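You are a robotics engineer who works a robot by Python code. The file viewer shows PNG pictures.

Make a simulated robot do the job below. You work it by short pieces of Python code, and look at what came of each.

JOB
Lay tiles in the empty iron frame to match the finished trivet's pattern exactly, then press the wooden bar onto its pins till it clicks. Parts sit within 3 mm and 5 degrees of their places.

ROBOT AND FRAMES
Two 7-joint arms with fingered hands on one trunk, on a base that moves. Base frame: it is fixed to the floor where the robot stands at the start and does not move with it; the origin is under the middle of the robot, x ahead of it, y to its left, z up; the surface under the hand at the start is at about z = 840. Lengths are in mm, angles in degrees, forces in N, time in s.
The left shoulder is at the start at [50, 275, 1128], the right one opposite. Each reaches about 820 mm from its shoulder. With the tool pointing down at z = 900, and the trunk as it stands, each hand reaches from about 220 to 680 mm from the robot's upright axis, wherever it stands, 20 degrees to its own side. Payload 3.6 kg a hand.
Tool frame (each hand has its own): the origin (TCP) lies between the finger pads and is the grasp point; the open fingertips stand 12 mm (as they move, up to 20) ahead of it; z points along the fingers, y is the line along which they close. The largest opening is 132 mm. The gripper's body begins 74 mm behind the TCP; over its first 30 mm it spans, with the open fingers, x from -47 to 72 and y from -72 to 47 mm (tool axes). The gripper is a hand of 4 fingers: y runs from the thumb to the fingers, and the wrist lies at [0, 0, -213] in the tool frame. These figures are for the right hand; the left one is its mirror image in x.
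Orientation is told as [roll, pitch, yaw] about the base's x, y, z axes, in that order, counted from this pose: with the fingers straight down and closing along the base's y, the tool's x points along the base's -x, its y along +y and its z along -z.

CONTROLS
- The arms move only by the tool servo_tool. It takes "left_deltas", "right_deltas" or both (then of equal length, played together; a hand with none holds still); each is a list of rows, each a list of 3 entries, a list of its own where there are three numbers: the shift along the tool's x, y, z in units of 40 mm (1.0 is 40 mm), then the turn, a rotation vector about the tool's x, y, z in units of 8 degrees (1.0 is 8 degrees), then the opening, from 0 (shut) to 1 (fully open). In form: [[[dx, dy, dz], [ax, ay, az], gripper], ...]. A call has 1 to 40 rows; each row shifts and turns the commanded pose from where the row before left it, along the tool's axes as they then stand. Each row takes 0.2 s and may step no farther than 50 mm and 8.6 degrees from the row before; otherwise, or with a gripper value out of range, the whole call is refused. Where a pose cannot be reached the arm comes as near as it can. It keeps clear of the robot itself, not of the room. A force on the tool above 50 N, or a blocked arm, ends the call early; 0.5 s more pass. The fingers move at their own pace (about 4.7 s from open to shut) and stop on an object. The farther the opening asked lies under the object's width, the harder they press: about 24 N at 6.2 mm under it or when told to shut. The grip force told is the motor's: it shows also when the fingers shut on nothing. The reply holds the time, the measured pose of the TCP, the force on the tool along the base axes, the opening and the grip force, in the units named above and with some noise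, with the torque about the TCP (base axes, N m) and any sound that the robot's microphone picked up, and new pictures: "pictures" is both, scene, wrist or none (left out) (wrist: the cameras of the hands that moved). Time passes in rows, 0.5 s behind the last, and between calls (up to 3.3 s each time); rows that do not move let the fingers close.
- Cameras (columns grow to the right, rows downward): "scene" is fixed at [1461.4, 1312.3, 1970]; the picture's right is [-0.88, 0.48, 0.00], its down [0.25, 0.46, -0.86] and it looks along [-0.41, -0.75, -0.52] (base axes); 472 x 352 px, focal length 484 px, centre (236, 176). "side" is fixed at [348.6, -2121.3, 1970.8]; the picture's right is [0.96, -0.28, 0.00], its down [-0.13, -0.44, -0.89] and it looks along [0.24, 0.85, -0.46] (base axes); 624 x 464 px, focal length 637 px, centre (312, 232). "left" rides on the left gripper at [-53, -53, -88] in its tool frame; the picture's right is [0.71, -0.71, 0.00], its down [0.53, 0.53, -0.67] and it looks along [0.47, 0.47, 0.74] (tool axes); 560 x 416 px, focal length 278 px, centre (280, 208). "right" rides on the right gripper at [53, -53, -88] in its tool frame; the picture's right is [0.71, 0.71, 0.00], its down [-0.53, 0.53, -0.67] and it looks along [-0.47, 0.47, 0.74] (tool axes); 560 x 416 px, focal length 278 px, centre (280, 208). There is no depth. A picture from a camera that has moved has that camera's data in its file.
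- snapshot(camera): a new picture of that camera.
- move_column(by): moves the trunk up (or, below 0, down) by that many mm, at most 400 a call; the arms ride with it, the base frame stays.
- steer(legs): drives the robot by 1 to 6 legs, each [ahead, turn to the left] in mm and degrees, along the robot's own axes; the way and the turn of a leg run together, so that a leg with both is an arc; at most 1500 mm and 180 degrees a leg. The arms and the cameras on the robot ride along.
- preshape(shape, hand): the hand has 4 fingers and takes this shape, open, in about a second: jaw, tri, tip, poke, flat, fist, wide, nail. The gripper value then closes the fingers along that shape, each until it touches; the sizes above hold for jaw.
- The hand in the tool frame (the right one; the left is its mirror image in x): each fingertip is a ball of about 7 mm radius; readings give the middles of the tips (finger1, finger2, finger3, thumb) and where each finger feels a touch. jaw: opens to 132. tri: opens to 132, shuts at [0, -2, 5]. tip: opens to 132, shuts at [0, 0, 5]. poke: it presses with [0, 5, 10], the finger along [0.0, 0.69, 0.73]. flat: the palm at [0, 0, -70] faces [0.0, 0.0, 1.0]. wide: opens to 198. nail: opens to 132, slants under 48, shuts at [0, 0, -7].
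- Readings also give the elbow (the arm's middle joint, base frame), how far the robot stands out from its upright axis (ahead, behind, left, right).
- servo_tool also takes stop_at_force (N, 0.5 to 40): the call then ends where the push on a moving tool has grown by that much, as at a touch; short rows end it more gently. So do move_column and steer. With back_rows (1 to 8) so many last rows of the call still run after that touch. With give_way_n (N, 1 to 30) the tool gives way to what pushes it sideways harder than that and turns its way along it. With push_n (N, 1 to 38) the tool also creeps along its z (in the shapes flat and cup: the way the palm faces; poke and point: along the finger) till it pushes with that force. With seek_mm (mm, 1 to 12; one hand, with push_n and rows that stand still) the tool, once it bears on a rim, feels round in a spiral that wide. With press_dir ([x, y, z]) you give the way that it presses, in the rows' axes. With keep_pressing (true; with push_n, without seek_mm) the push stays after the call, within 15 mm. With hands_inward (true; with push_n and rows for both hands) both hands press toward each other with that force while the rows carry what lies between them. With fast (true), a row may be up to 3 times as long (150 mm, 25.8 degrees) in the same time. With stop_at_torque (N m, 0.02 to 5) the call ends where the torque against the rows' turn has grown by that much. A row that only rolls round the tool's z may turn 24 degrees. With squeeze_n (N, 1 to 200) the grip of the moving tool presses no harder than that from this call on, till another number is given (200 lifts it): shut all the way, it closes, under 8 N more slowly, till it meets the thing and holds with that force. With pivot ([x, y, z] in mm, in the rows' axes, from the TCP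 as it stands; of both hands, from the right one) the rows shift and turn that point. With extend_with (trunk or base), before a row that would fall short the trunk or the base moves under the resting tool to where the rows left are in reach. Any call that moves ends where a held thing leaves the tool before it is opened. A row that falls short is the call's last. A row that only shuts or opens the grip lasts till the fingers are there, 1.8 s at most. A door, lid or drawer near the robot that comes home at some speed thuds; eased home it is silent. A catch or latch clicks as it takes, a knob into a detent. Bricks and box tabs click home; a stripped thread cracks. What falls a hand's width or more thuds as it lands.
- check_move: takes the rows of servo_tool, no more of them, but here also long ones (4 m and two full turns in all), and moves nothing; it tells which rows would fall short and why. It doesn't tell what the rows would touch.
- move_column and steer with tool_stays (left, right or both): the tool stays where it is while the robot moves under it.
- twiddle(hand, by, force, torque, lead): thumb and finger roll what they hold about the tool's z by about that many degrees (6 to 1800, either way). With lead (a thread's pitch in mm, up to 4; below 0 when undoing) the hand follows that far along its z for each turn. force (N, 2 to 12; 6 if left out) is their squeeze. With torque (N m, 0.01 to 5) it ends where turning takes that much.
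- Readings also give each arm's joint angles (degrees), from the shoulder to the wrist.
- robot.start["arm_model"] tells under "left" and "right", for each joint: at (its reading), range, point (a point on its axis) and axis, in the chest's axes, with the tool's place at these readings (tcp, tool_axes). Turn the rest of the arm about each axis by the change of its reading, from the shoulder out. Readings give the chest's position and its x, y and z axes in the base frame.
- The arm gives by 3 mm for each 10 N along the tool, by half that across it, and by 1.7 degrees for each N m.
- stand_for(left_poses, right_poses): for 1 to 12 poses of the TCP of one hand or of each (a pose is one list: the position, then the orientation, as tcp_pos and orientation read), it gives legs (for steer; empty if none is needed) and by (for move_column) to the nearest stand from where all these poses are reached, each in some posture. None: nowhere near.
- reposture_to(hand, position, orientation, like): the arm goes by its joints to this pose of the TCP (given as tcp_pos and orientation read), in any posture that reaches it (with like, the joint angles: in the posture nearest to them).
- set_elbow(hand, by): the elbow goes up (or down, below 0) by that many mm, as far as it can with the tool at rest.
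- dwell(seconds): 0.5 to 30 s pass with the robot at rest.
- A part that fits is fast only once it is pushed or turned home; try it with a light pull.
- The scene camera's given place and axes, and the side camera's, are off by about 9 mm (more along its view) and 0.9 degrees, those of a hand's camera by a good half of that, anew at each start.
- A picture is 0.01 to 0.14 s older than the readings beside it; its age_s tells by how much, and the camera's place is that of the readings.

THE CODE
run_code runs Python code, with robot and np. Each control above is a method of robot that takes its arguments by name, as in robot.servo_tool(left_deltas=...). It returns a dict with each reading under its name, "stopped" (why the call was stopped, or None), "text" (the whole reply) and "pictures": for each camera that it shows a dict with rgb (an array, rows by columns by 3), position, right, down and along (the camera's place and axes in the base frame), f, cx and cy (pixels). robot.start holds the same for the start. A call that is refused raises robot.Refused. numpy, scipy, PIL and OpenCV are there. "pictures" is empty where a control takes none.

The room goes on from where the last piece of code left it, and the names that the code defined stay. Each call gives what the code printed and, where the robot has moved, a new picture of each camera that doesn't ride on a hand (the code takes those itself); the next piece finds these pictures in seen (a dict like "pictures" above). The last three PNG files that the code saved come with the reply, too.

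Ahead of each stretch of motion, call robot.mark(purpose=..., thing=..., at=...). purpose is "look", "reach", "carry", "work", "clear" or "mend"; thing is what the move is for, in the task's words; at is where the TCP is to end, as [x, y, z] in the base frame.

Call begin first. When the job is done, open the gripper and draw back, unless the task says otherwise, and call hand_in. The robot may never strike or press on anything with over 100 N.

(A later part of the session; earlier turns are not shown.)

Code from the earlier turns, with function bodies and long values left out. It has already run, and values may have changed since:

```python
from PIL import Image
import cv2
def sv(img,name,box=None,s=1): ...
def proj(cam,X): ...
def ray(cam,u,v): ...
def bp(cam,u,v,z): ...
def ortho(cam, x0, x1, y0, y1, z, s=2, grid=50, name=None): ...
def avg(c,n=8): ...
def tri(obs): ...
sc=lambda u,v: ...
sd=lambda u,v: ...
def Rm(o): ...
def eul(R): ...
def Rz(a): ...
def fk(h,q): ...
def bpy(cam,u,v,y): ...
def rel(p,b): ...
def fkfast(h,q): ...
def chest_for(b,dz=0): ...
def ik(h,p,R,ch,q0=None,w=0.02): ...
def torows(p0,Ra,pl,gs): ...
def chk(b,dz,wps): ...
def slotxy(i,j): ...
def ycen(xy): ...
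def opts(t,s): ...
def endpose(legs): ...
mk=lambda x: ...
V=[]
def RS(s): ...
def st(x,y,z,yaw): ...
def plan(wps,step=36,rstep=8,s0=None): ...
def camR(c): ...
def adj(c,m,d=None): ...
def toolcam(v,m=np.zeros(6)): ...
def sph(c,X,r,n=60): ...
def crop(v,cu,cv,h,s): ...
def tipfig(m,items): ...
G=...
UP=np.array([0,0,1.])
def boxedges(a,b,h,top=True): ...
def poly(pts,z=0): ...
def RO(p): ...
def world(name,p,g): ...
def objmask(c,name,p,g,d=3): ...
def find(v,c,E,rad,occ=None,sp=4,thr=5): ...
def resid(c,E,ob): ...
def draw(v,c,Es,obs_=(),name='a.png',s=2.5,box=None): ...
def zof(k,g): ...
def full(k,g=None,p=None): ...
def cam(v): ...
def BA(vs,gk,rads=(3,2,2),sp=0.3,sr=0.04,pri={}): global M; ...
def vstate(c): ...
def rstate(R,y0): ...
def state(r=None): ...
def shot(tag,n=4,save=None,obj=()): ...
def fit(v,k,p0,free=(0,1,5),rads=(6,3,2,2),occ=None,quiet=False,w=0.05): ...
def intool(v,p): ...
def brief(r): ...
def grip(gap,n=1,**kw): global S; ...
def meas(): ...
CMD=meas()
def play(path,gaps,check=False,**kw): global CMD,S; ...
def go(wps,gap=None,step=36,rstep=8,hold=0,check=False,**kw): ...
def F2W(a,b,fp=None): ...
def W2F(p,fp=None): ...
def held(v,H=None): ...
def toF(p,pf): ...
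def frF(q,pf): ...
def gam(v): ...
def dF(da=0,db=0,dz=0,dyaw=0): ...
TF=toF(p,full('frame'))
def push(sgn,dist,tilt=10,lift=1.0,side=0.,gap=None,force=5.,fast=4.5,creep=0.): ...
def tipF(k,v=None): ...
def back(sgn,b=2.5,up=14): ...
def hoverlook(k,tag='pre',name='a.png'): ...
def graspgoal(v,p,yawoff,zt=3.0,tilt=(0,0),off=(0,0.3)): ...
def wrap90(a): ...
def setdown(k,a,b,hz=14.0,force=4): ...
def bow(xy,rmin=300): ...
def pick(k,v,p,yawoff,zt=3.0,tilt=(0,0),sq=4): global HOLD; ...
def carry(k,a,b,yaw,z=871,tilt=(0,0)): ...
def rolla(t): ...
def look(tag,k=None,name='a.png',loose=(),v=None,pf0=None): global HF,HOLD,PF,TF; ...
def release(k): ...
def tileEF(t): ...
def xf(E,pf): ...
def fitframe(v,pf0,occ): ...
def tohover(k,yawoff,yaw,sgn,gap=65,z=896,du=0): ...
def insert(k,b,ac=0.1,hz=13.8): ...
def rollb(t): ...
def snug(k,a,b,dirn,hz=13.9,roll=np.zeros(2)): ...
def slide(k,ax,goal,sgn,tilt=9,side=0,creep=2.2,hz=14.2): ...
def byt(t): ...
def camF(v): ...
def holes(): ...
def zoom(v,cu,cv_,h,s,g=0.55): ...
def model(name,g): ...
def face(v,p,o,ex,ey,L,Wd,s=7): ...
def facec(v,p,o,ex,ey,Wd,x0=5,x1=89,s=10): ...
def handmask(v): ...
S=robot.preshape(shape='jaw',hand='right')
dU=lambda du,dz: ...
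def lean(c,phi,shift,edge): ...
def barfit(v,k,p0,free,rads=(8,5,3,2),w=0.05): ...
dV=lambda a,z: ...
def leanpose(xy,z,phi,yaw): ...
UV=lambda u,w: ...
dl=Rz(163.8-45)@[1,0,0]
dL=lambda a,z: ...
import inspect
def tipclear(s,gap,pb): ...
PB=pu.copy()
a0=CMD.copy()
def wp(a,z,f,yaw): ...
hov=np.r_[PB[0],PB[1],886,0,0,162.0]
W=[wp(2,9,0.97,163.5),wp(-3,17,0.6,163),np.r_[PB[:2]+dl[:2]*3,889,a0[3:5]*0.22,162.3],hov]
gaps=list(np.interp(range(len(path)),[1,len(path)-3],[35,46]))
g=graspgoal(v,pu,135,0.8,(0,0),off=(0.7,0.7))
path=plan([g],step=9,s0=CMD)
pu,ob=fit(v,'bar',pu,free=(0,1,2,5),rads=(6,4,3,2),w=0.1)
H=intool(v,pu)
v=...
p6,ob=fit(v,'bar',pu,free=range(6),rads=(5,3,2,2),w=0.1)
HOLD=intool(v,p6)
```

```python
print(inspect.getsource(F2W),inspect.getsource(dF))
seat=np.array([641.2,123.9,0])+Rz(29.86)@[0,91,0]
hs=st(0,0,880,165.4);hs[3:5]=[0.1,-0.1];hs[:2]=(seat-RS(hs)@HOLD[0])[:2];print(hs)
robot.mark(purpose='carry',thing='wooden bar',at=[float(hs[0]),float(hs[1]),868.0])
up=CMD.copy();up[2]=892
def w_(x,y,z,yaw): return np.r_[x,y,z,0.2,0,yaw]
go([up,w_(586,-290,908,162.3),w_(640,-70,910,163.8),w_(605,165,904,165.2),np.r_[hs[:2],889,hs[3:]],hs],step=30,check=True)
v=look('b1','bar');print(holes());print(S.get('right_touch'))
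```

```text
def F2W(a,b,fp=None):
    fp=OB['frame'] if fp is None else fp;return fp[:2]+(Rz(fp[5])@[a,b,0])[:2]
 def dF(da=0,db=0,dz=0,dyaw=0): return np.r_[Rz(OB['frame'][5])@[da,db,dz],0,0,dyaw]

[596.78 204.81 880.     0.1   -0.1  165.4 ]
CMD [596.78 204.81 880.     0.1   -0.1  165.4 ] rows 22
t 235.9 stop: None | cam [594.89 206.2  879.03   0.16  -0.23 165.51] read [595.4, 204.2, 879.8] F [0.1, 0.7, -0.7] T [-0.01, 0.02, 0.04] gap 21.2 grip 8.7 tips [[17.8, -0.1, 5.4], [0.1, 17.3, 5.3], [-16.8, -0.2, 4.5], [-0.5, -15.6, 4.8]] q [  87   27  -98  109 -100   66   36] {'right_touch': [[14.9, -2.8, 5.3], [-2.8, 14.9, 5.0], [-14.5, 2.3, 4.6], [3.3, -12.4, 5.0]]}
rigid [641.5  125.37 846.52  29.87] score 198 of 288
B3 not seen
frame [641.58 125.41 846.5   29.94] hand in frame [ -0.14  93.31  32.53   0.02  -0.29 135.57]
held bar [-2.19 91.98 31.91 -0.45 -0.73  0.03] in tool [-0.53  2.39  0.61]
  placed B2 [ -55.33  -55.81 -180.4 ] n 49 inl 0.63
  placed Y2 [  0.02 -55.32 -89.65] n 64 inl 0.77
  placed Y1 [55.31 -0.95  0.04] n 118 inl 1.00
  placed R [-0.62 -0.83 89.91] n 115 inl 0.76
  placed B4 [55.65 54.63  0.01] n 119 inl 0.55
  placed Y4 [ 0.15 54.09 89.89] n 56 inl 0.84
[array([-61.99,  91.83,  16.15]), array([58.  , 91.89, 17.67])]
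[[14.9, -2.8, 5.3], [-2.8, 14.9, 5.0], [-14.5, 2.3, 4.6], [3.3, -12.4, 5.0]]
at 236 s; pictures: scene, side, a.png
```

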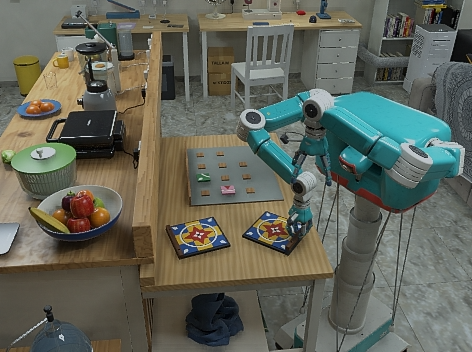

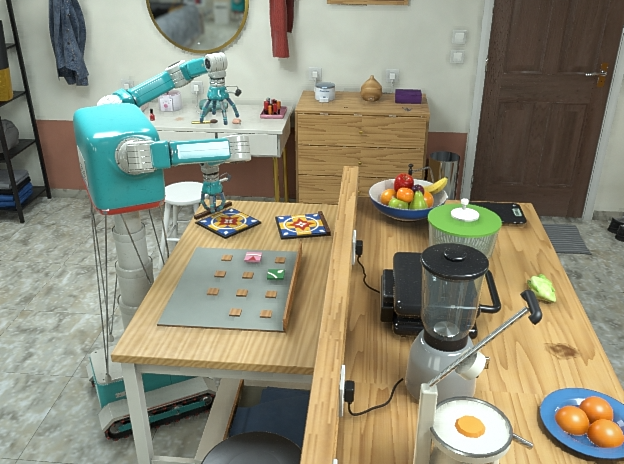

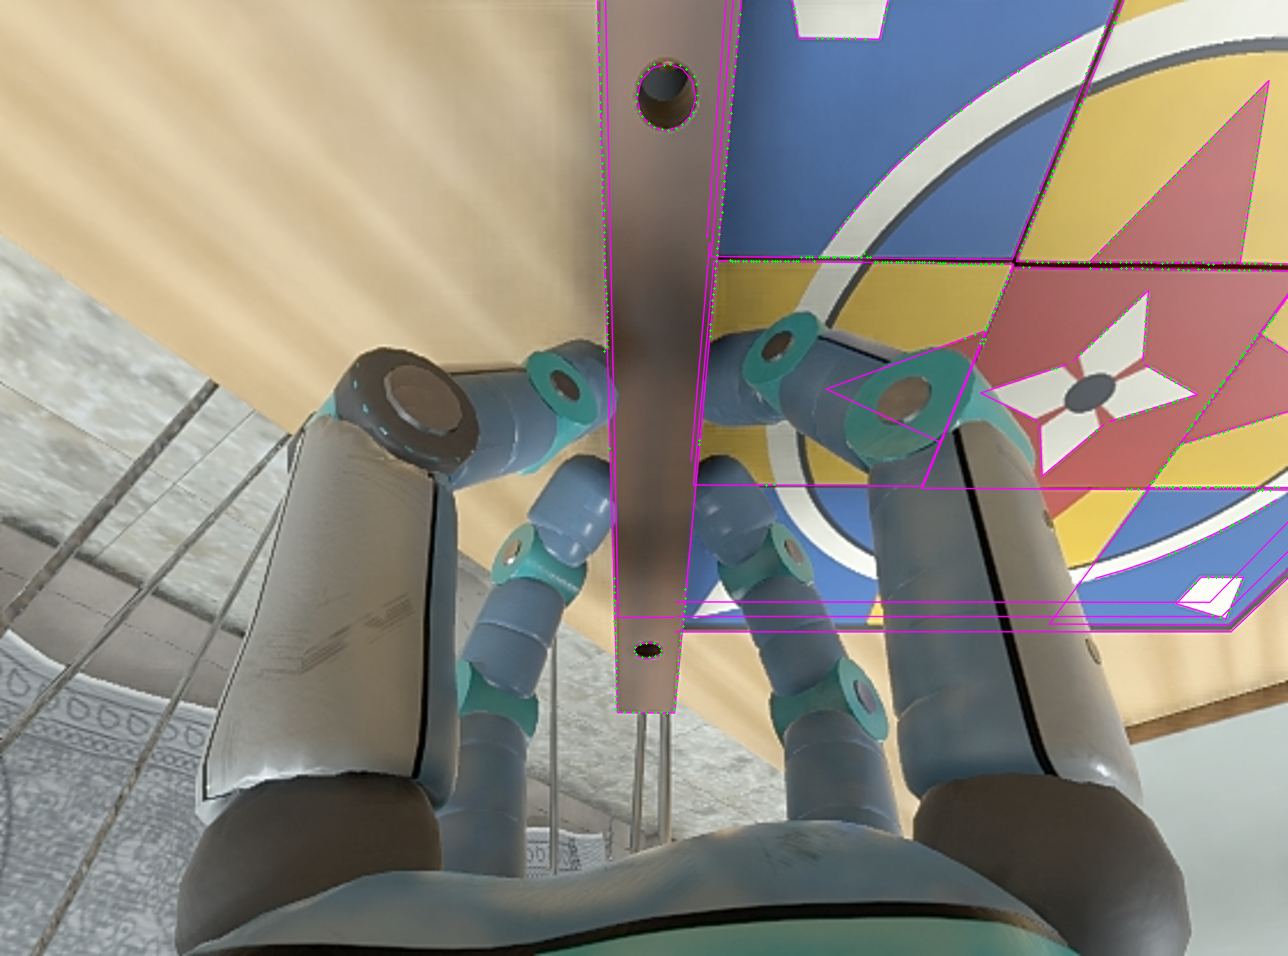

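```python
def zoomhole(v,name='b.png',s=14):
    c=camF(v);R=RO(TF);th=np.linspace(0,2*np.pi,60);ci=np.c_[np.cos(th),np.sin(th),0*th]
    u=proj(c,(TF[:3]+R@[60,0,0])[None])[0];x0,y0=int(u[0])-30,max(0,int(u[1])-34)
    im=v['rgb'][y0:y0+60,x0:x0+60].astype(float);im=(255*np.clip(im/170,0,1)**0.6).astype(np.uint8)
    im=np.array(Image.fromarray(im).resize((60*s,60*s),Image.BICUBIC))
    for X,col in[(TF[:3]+(ci*3.5+[60,0,0])@R.T,(255,0,255)),(TF[:3]+(ci*3.5+[60,0,-15])@R.T,(0,255,255)),(ci*2+[60,91,10.3],(255,0,0)),(ci*3+[60,91,8.5],(255,255,0))]:
        cv2.polylines(im,[(((proj(c,X)-[x0,y0])*s-0.5)*16).astype(np.int32)],True,col,1,cv2.LINE_AA,4)
    Image.fromarray(im).save(name)
zoomhole(v)
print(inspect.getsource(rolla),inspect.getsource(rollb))
```

```text
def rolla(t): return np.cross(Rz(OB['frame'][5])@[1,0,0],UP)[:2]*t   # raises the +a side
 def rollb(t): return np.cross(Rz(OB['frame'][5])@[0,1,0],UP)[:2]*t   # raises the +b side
at 236 s; pictures: b.png
```

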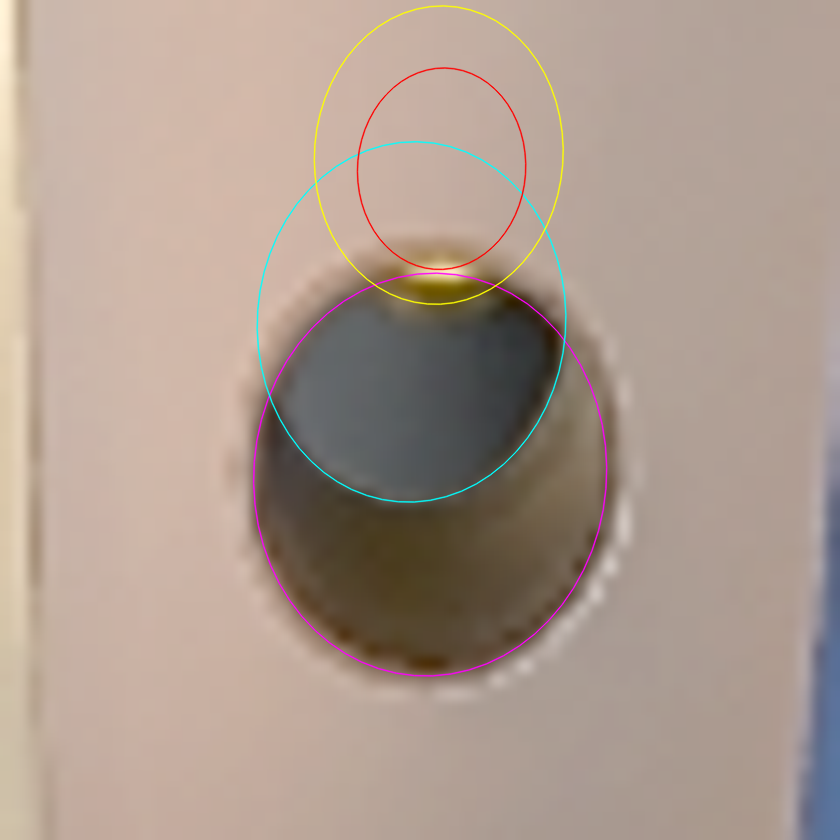

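```python
g=CMD+dF(2.0,-0.85,-4.6,-0.03);g[3:5]+=rolla(-0.6)
go([g],step=3,stop_at_force=3)
v=look('b2','bar');print(holes());zoomhole(v)
```

```text
CMD [598.94 205.07 875.4   -0.2    0.42 165.37] rows 4
t 237.2 stop: None | cam [598.26 206.91 873.05  -0.19  -0.07 165.55] read [598.9, 205.5, 874.1] F [1.0, -0.3, -0.1] T [-0.02, 0.03, -0.03] gap 21.3 grip 9.0 tips [[17.8, -0.1, 5.4], [0.0, 17.5, 5.1], [-16.8, -0.2, 4.5], [-0.5, -15.6, 4.8]] q [ 87  26 -98 108 -99  66  34] {'right_touch': [[15.9, -3.5, 4.5], [-3.4, 14.3, 4.9], [-14.5, 3.8, 4.8], [3.2, -13.5, 4.5]]}
rigid [641.21 124.48 845.49  29.91] score 190 of 293
B3 not seen
frame [641.22 124.47 845.4   29.96] hand in frame [  3.96  92.87  27.64  -0.2    0.03 135.59]
held bar [ 2.01 91.58 27.22 -0.64 -0.43 -0.02] in tool [-0.49  2.28  0.43]
  placed B2 [ -55.33  -55.79 -180.33] n 50 inl 0.48
  placed Y2 [  0.11 -55.37 -89.82] n 63 inl 0.57
  placed Y1 [55.35 -0.98  0.02] n 127 inl 1.00
  placed R [-0.57 -0.81 89.93] n 96 inl 0.81
  placed B4 [55.71 54.66 -0.1 ] n 131 inl 0.62
  placed B1 [-55.27  54.11  89.99] n 21 inl 0.90
  placed Y4 [ 0.2  54.17 89.74] n 53 inl 0.79
[array([-57.87,  91.43,  11.77]), array([62.12, 91.39, 12.66])]
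at 237 s; pictures: scene, side, a.png, b.png
```

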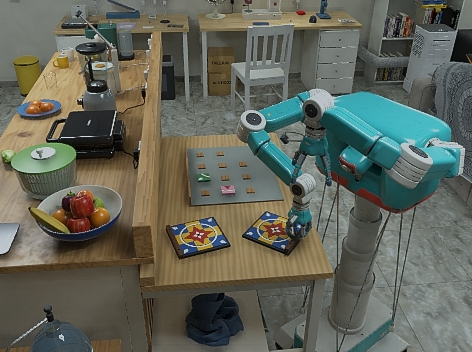

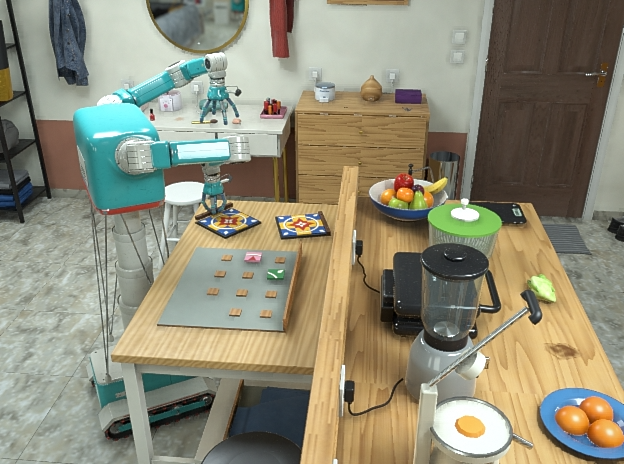

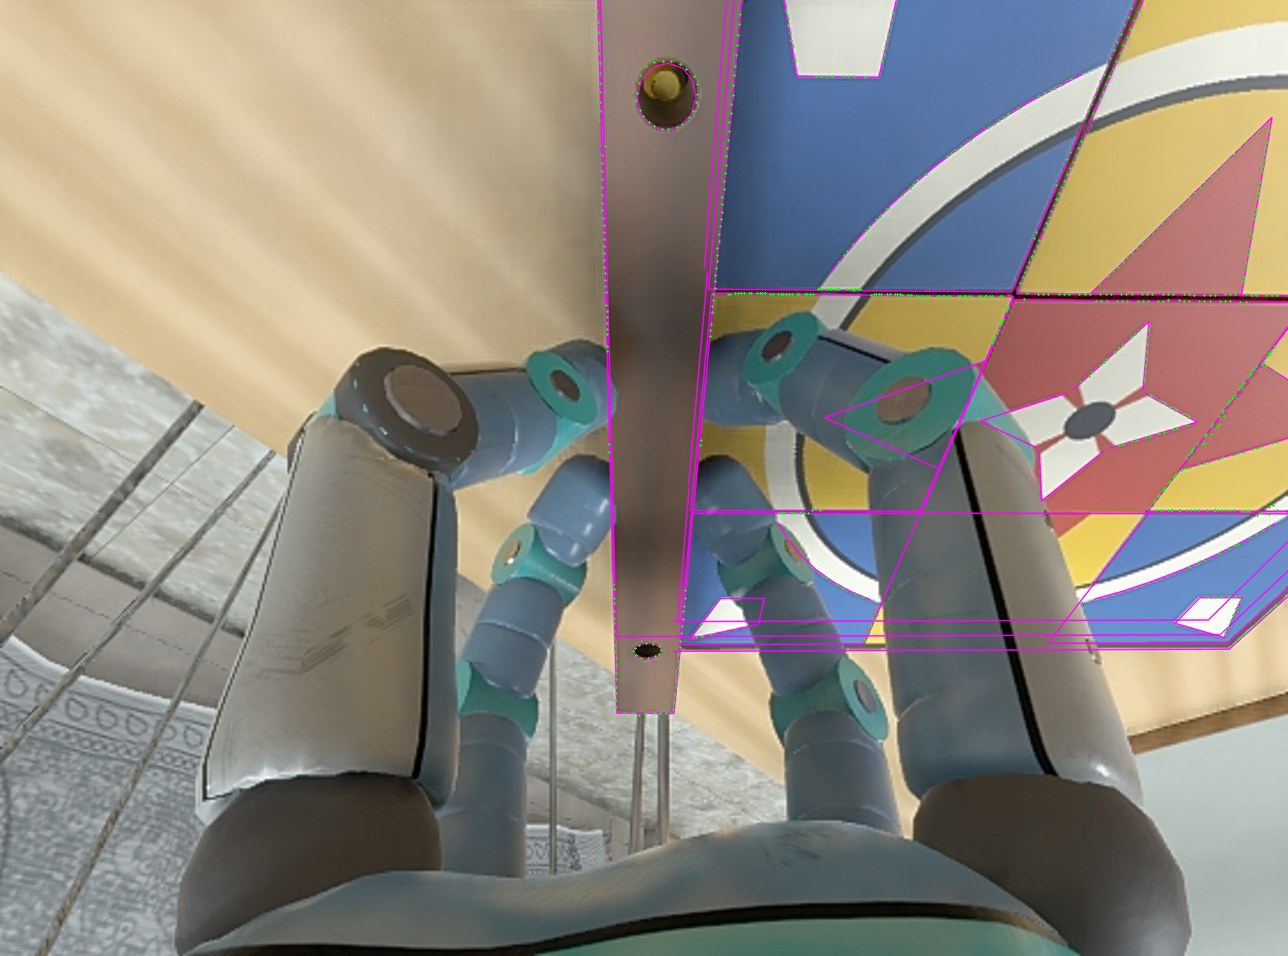

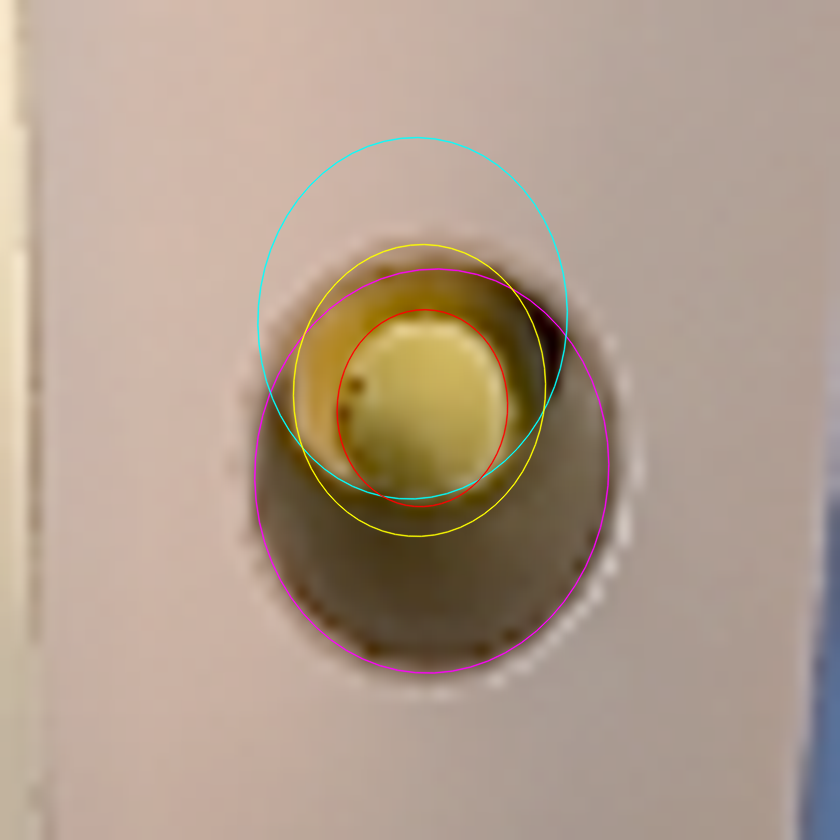

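```python
go([CMD+dF(-1.7,-0.35,-0.8,0)],step=3,stop_at_force=3)
v=look('b3','bar');h=holes();print(h);zoomhole(v)
err=np.array([h[0][:2]-[-60,91],h[1][:2]-[60,91]]);print(err)
if not S['stopped'] and np.linalg.norm(err,axis=1).max()<1.0:
    e=err.mean(0)*0.7
    go([CMD+dF(-e[0],-e[1],-1.2),CMD+dF(-e[0],-e[1],22.5-HF[2])],step=1.6,stop_at_force=3)
    v=look('b4','bar');print(holes());zoomhole(v);print(S.get('right_touch'))
```

```text
CMD [597.64 203.92 874.6   -0.2    0.42 165.37] rows 2
t 238.1 stop: None | cam [598.84 205.5  873.39  -0.16  -0.01 165.51] read [596.9, 204.2, 873.6] F [0.9, 0.1, -0.1] T [0.0, 0.0, -0.02] gap 21.3 grip 9.2 tips [[17.8, -0.1, 5.4], [0.0, 17.5, 5.1], [-16.8, -0.2, 4.5], [-0.5, -15.6, 4.8]] q [  87   26  -98  108 -100   66   35] {'right_touch': [[14.5, -3.1, 5.1], [-3.9, 13.8, 5.2], [-13.7, 4.0, 4.9], [3.5, -13.6, 4.1]]}
rigid [642.28 123.24 846.09  29.84] score 191 of 293
B3 not seen
frame [642.28 123.23 846.06  29.94] hand in frame [  3.42  92.97  27.34  -0.15   0.07 135.57]
held bar [ 1.38 91.67 26.77 -2.15 -0.28 -0.05] in tool [-0.55  2.35  0.57]
  placed B2 [ -55.34  -55.82 -180.36] n 50 inl 0.50
  placed Y2 [  0.11 -55.38 -89.9 ] n 61 inl 0.56
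  placed Y1 [55.41 -1.01 -0.02] n 127 inl 1.00
  placed R [-0.54 -0.81 89.84] n 101 inl 0.83
  placed B4 [55.77 54.63 -0.12] n 133 inl 0.65
  placed B1 [-55.42  54.11  90.04] n 22 inl 0.91
  placed Y4 [ 0.23 54.1  89.77] n 52 inl 0.67
[array([-58.55,  91.16,  11.48]), array([61.45, 91.06, 12.08])]
[[1.45 0.16]
 [1.45 0.06]]
at 238 s; pictures: scene, side, a.png, b.png
```

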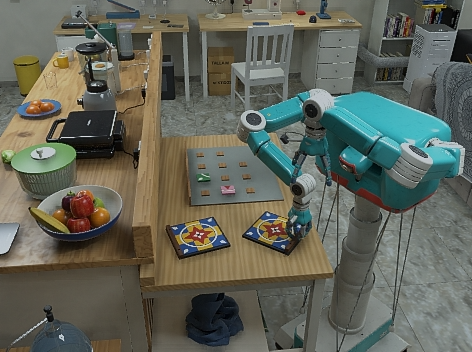

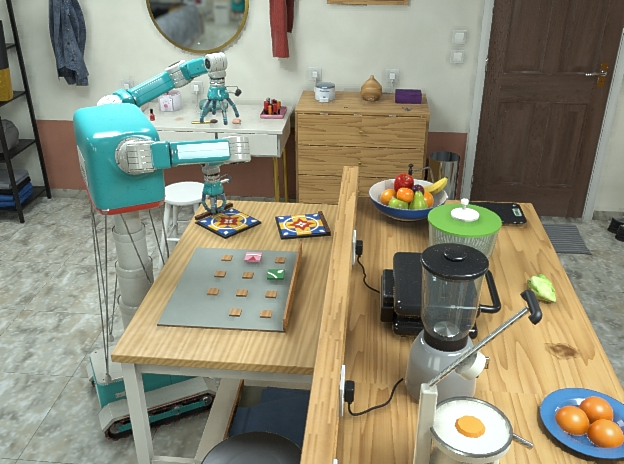

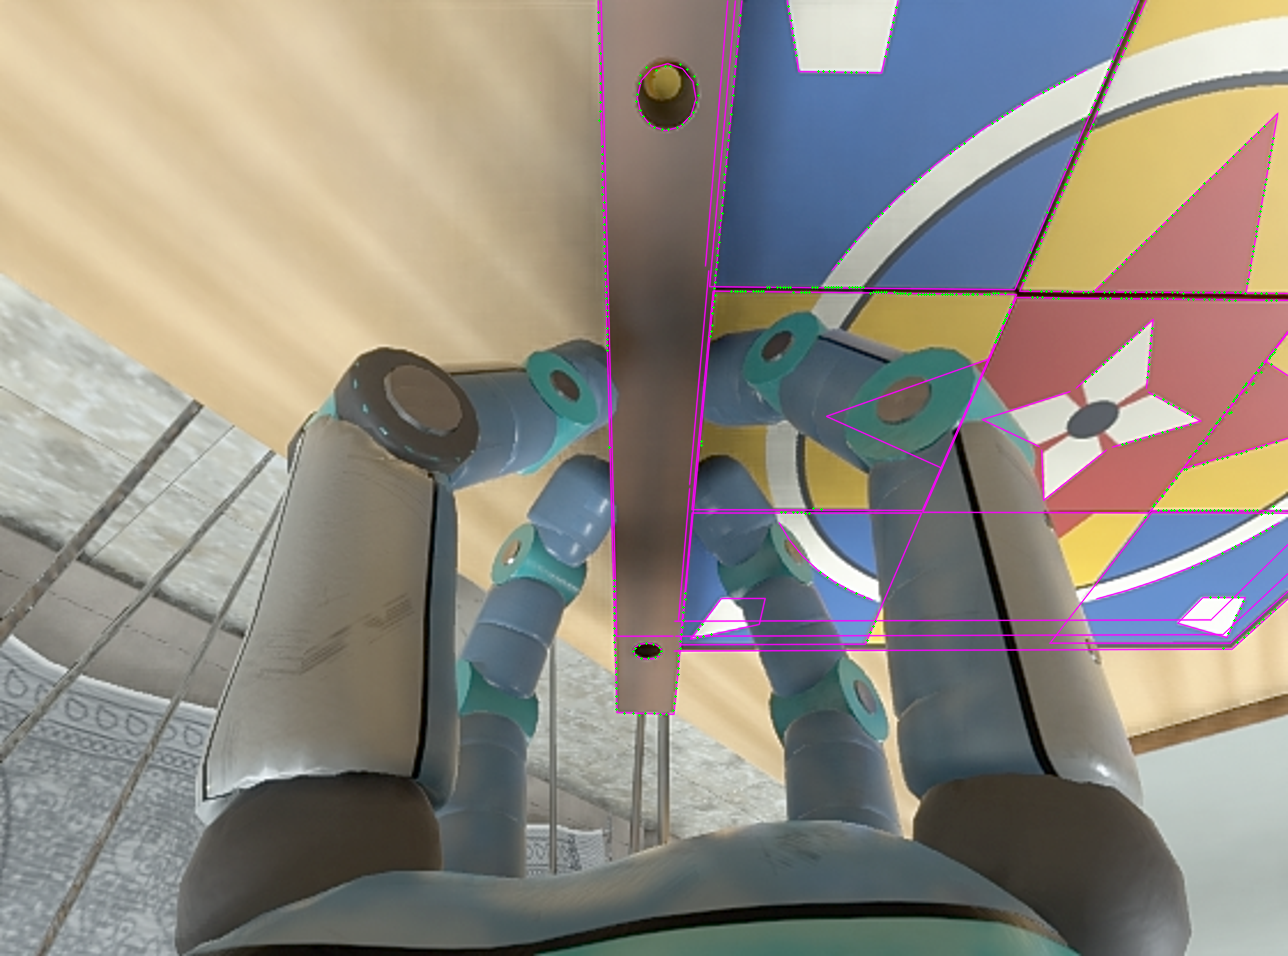

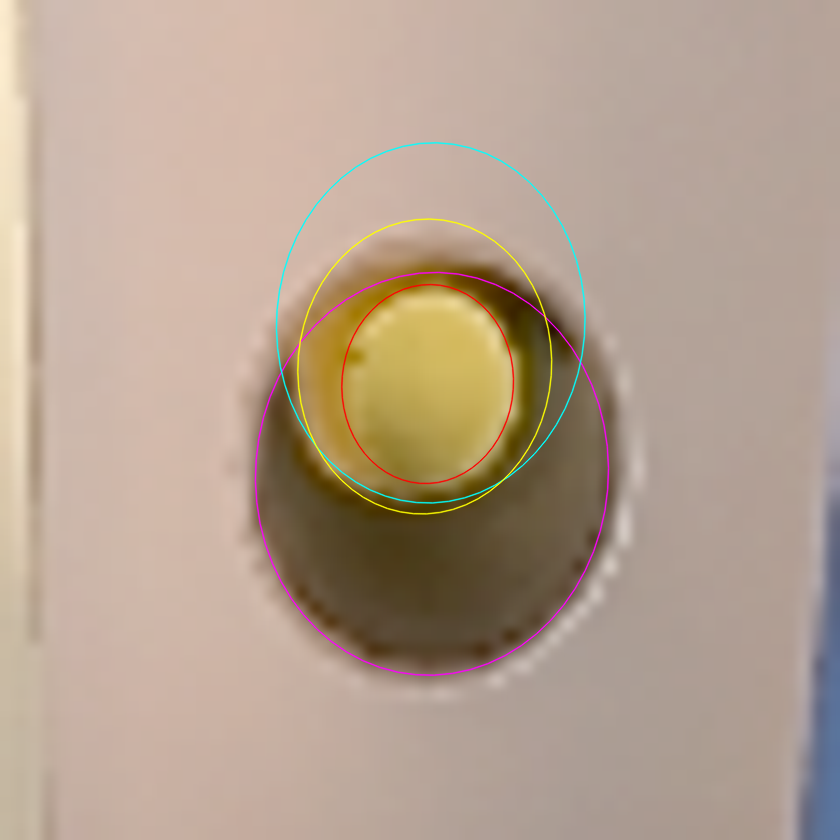

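```python
go([CMD+dF(-1.4,-0.5,-0.9),CMD+dF(-1.4,-0.5,22.4-HF[2])],step=1.6,stop_at_force=3)
v=look('b4','bar');print(holes());zoomhole(v);print(S.get('right_touch'))
```

```text
CMD [596.67 202.78 869.66  -0.2    0.42 165.37] rows 6
t 239.8 stop: None | cam [596.25 205.99 867.14  -0.29  -0.14 165.52] read [596.9, 202.7, 869.2] F [1.7, 1.8, 0.9] T [0.01, 0.02, 0.0] gap 21.4 grip 8.7 tips [[17.8, -0.1, 5.4], [0.3, 18.8, 5.5], [-16.8, -0.2, 4.5], [-0.5, -15.6, 4.8]] q [  86   26  -99  108 -100   66   35] {'right_touch': [[14.9, -2.2, 5.0], [-3.0, 15.5, 5.2], [-13.5, 2.9, 5.1], [3.2, -12.7, 4.4]]}
rigid [641.64 124.88 845.71  29.83] score 186 of 283
B3 not seen
frame [641.72 124.8  845.65  29.94] hand in frame [  1.11  93.05  21.49  -0.33   0.02 135.58]
held bar [-0.74 91.76 21.18 -1.03 -0.49 -0.01] in tool [-0.43  2.22  0.31]
  placed B2 [ -55.55  -56.   -180.28] n 50 inl 0.52
  placed Y2 [  0.08 -55.29 -89.73] n 48 inl 0.77
  placed Y1 [55.38 -0.93  0.04] n 97 inl 0.99
  placed R [-0.59 -0.83 89.88] n 108 inl 0.81
  placed B4 [55.72 54.73 -0.18] n 134 inl 0.66
  placed B1 [-55.06  54.11  90.03] n 30 inl 0.63
  placed Y4 [ 0.26 54.21 89.68] n 56 inl 0.71
[array([-60.61,  91.49,   5.67]), array([59.38, 91.49,  6.7 ])]
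[[14.9, -2.2, 5.0], [-3.0, 15.5, 5.2], [-13.5, 2.9, 5.1], [3.2, -12.7, 4.4]]
at 240 s; pictures: scene, side, a.png, b.png
```

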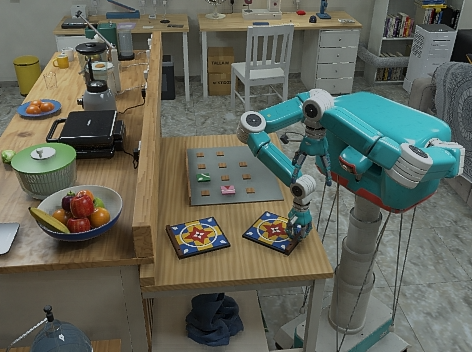

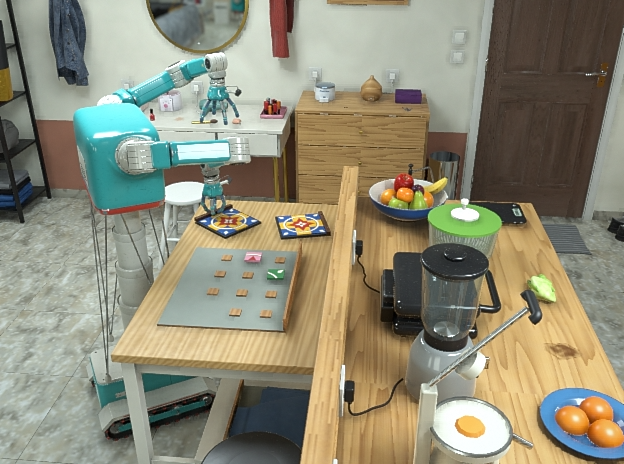

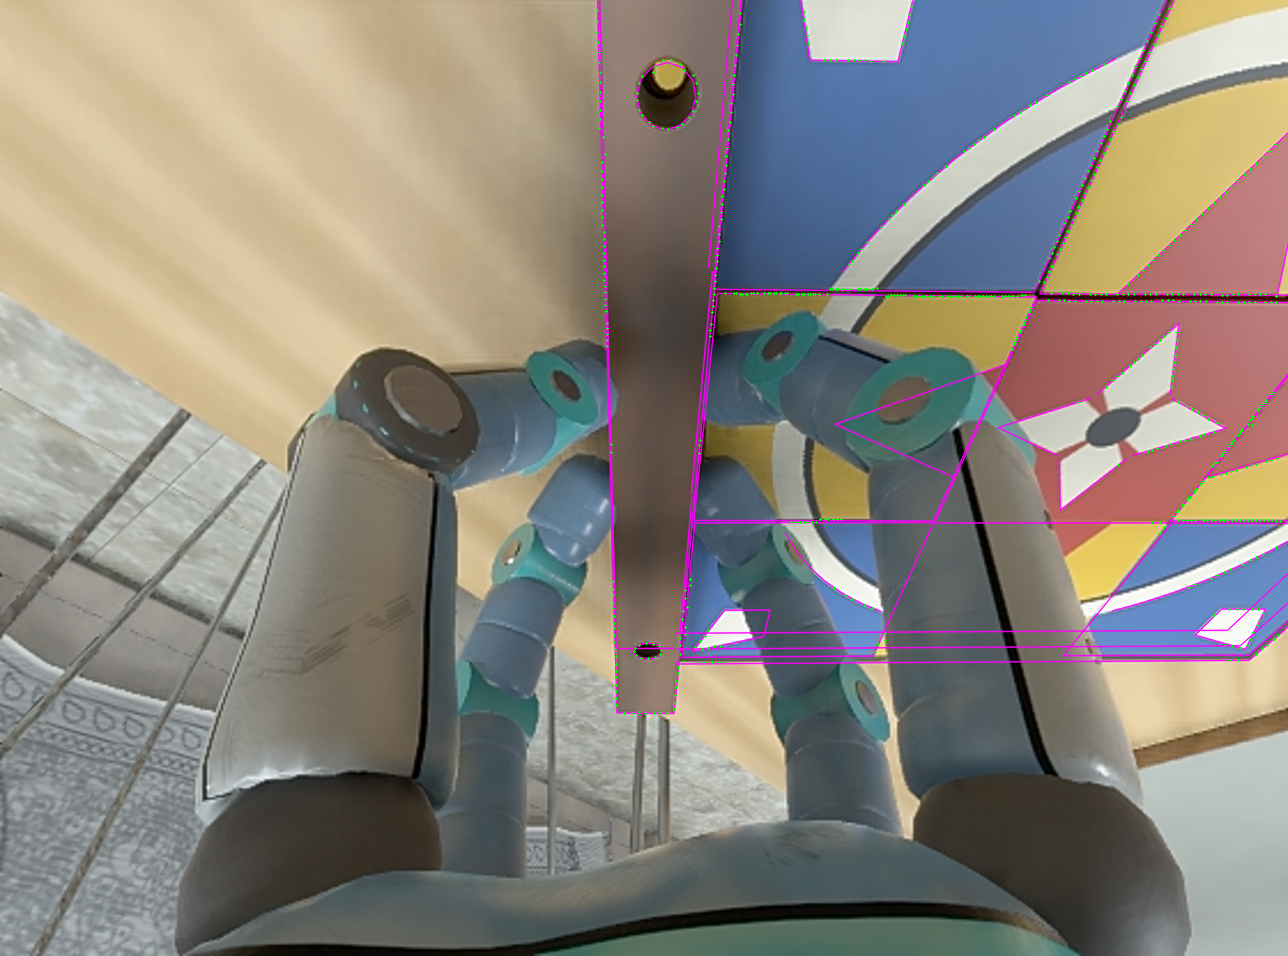

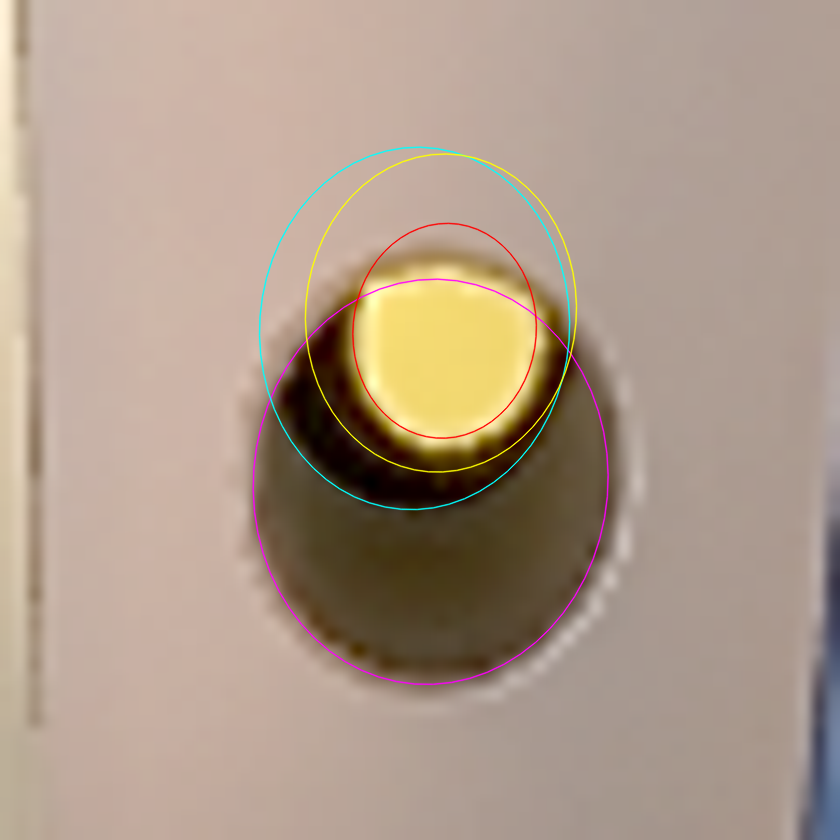

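```python
pin1=np.r_[F2W(60,91),875.0]
robot.mark(purpose='clear',thing='wooden bar',at=list(map(float,(CMD+dF(0,0,19))[:3])))
play([CMD+dF(0,0,0.4),CMD+dF(0,0,0.8),CMD+dF(0,0,1.0)],[36,36,36])
v=look('b5','bar');print(holes());print(S.get('right_touch'))
if S['right_grasp_force']<1 and S['right_finger_gap']>31:
    robot.mark(purpose='reach',thing='wooden bar',at=list(map(float,pin1)))
    zt=TF[2]+13.5+7
    a=CMD+dF(0,0,zt-HF[2]);b=CMD+dF(60-HF[0],91.5-HF[1],zt-HF[2],44.5)
    path=plan([a,b],step=14,rstep=8,s0=CMD)
    gaps=[36 if s_[2]<a[2]-3 else 0 for s_ in path];gaps=[36]+gaps[:-1];print(gaps)
    play(path,gaps,check=True,squeeze_n=200)
    v=shot('b6',save='b.png')
```

```text
CMD [596.67 202.78 870.66  -0.2    0.42 165.37] rows 3
t 241.3 stop: None | cam [597.05 205.08 867.35  -0.19  -0.16 165.49] read [597.0, 203.3, 869.8] F [-0.9, -0.2, 0.2] T [0.02, 0.0, -0.01] gap 35.6 grip 0.0 tips [[25.7, 0.0, 4.5], [-0.4, 26.5, 4.6], [-25.0, -0.7, 5.6], [-0.5, -25.4, 6.2]] q [  86   26  -99  108 -100   66   35] {}
rigid [642.2  124.04 844.84  29.74] score 170 of 261
B3 not seen
frame [642.41 123.95 844.68  29.9 ] hand in frame [  1.12  92.93  22.67  -0.24  -0.04 135.6 ]
held bar [-0.24 91.97 18.06 -3.79  2.15 -0.19] in tool [-0.31  1.63  4.61]
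  placed B2 [ -55.14  -55.88 -180.55] n 33 inl 0.73
  placed Y2 [ -0.18 -55.35 -89.63] n 47 inl 0.87
  placed Y1 [55.2  -1.01 -0.05] n 100 inl 0.99
  placed R [-0.76 -0.89 89.78] n 85 inl 0.85
  placed B4 [55.62 54.73 -0.13] n 129 inl 0.78
  placed B1 [-54.64  54.13  90.38] n 45 inl 0.64
  placed Y4 [ 0.18 54.15 89.7 ] n 53 inl 0.70
[array([-60.76,  91.25,   5.34]), array([59.16, 90.71,  0.87])]
None
[36, 36, 0, 0, 0, 0, 0, 0, 0]
CMD [648.45 230.86 886.55  -0.2    0.42 209.87] rows 9
t 243.6 stop: None | cam [645.77 232.55 885.03  -0.49   0.31 209.71] read [646.2, 231.7, 885.9] F [-0.2, -0.7, 0.4] T [0.01, 0.0, -0.03] gap 0.3 grip 3.2 tips [[7.6, -0.1, 6.1], [0.0, 7.0, 5.7], [-7.1, 0.1, 6.5], [0.1, -6.1, 6.5]] q [ 88  24 -97  95 -92  67 -21] {}
at 244 s; pictures: scene, side, a.png, b.png
```

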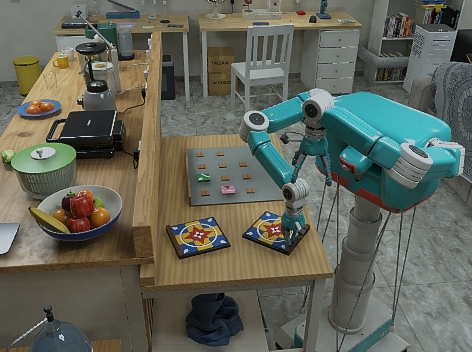

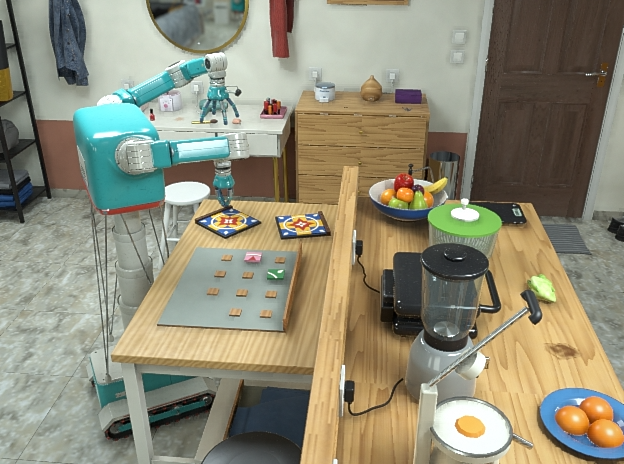

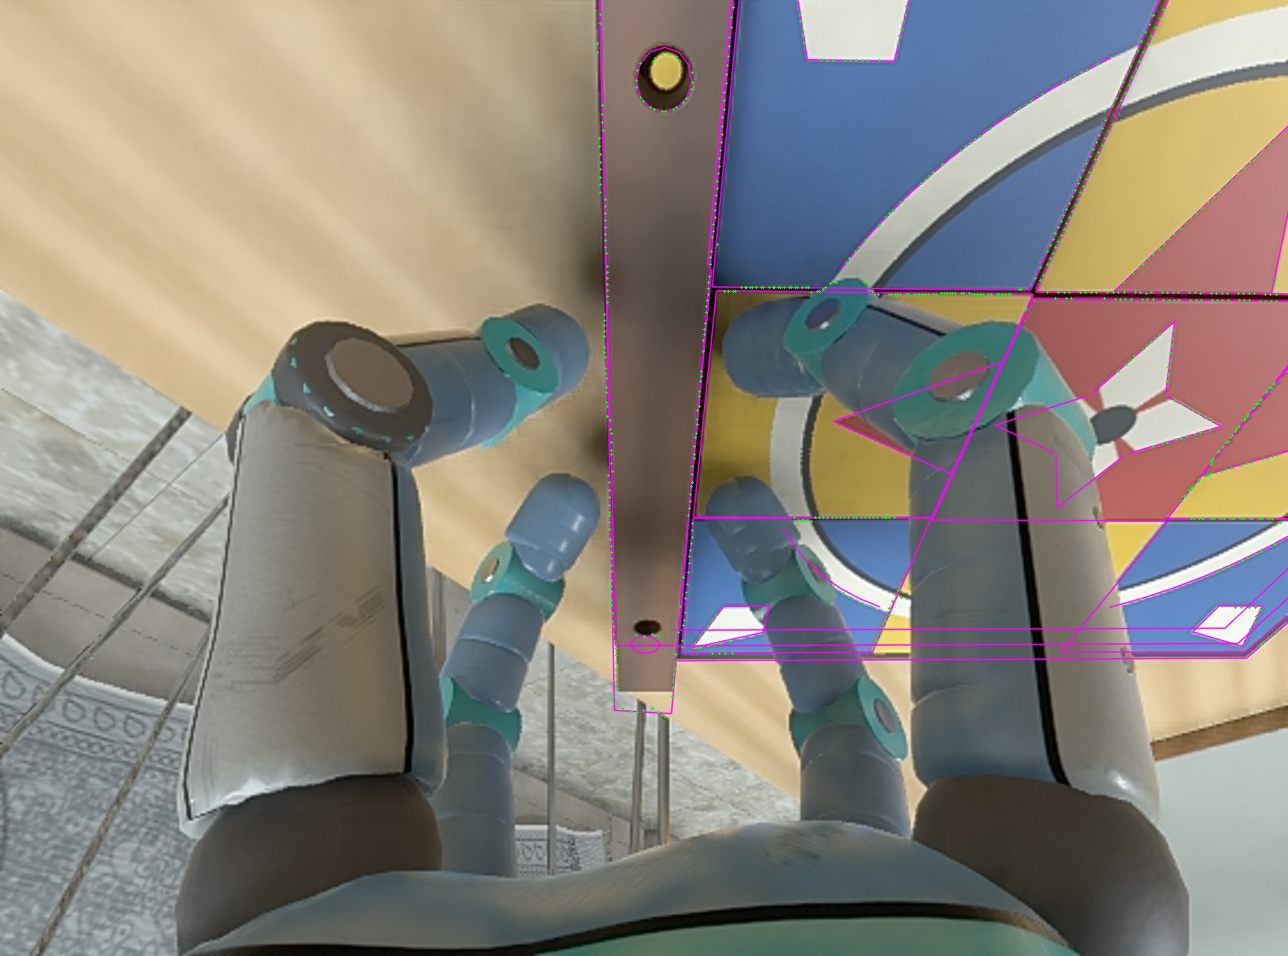

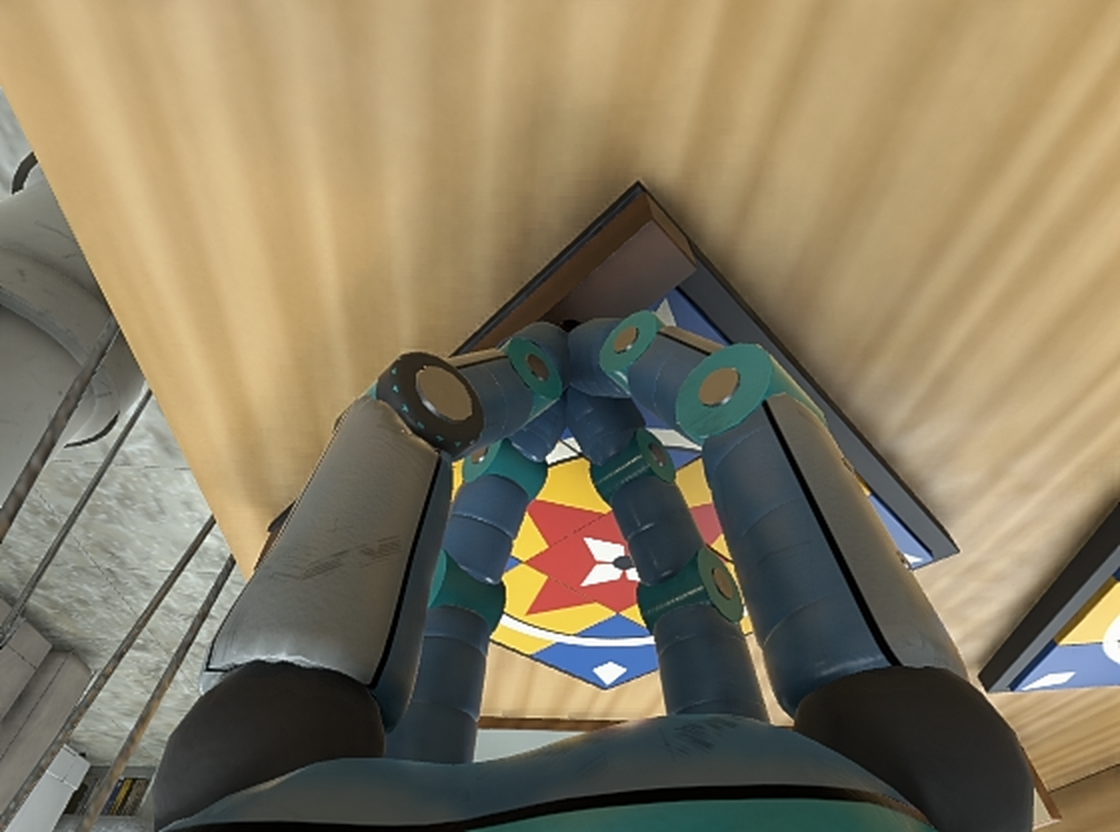

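```python
v5=[x for x in V if x['tag']=='b5'][-1]
p,ob=fit(v5,'bar',frF(st(0,91,16.5,0),v5['pf']),free=(0,1,2,5),rads=(4,3,2,2),w=0.2);print(toF(p,v5['pf']))
p,ob=fit(v5,'bar',p,free=range(6),rads=(2,2),w=0.3);print(toF(p,v5['pf']))
draw(gam(v5),cam(v5),[world('bar',p,G)],[ob],name='b.png',s=2)
HOLD=intool(v,frF(st(0,91,16.5,0),full('frame')))
v=look('b6','bar',v=v);print(holes())
```

```text
fit bar [596.42 203.21 860.19   0.     0.    29.9 ] n 227 med 0.27 inl 0.60
[-0.36 91.63 15.51  0.    0.    0.01]
fit bar [596.64 203.45 861.04  -0.24  -0.82  29.96] n 227 med 0.29 inl 0.61
[-0.05 91.73 16.36 -0.61 -0.59  0.06]
rigid [641.83 124.69 846.58  29.82] score 84 of 117
B3 not seen
Y1 not seen
B1 not seen
frame [641.79 124.59 846.52  29.83] hand in frame [ 57.15  91.69  38.51  -0.27   0.51 179.88]
held bar [-0.31 90.5  13.12  0.16 -1.29  0.6 ] in tool [-57.24   1.18  25.9 ]
  placed B2 [ -55.74  -55.68 -179.85] n 63 inl 0.59
  placed Y3 [ -55.34   -0.85 -180.09] n 58 inl 0.86
  placed R [-0.61 -0.84 89.79] n 46 inl 0.76
  placed Y4 [ 0.27 54.03 89.88] n 21 inl 0.67
[array([-59.96,  89.92,  -3.23]), array([60.01, 91.17, -0.52])]
at 244 s; pictures: b.png, a.png
```

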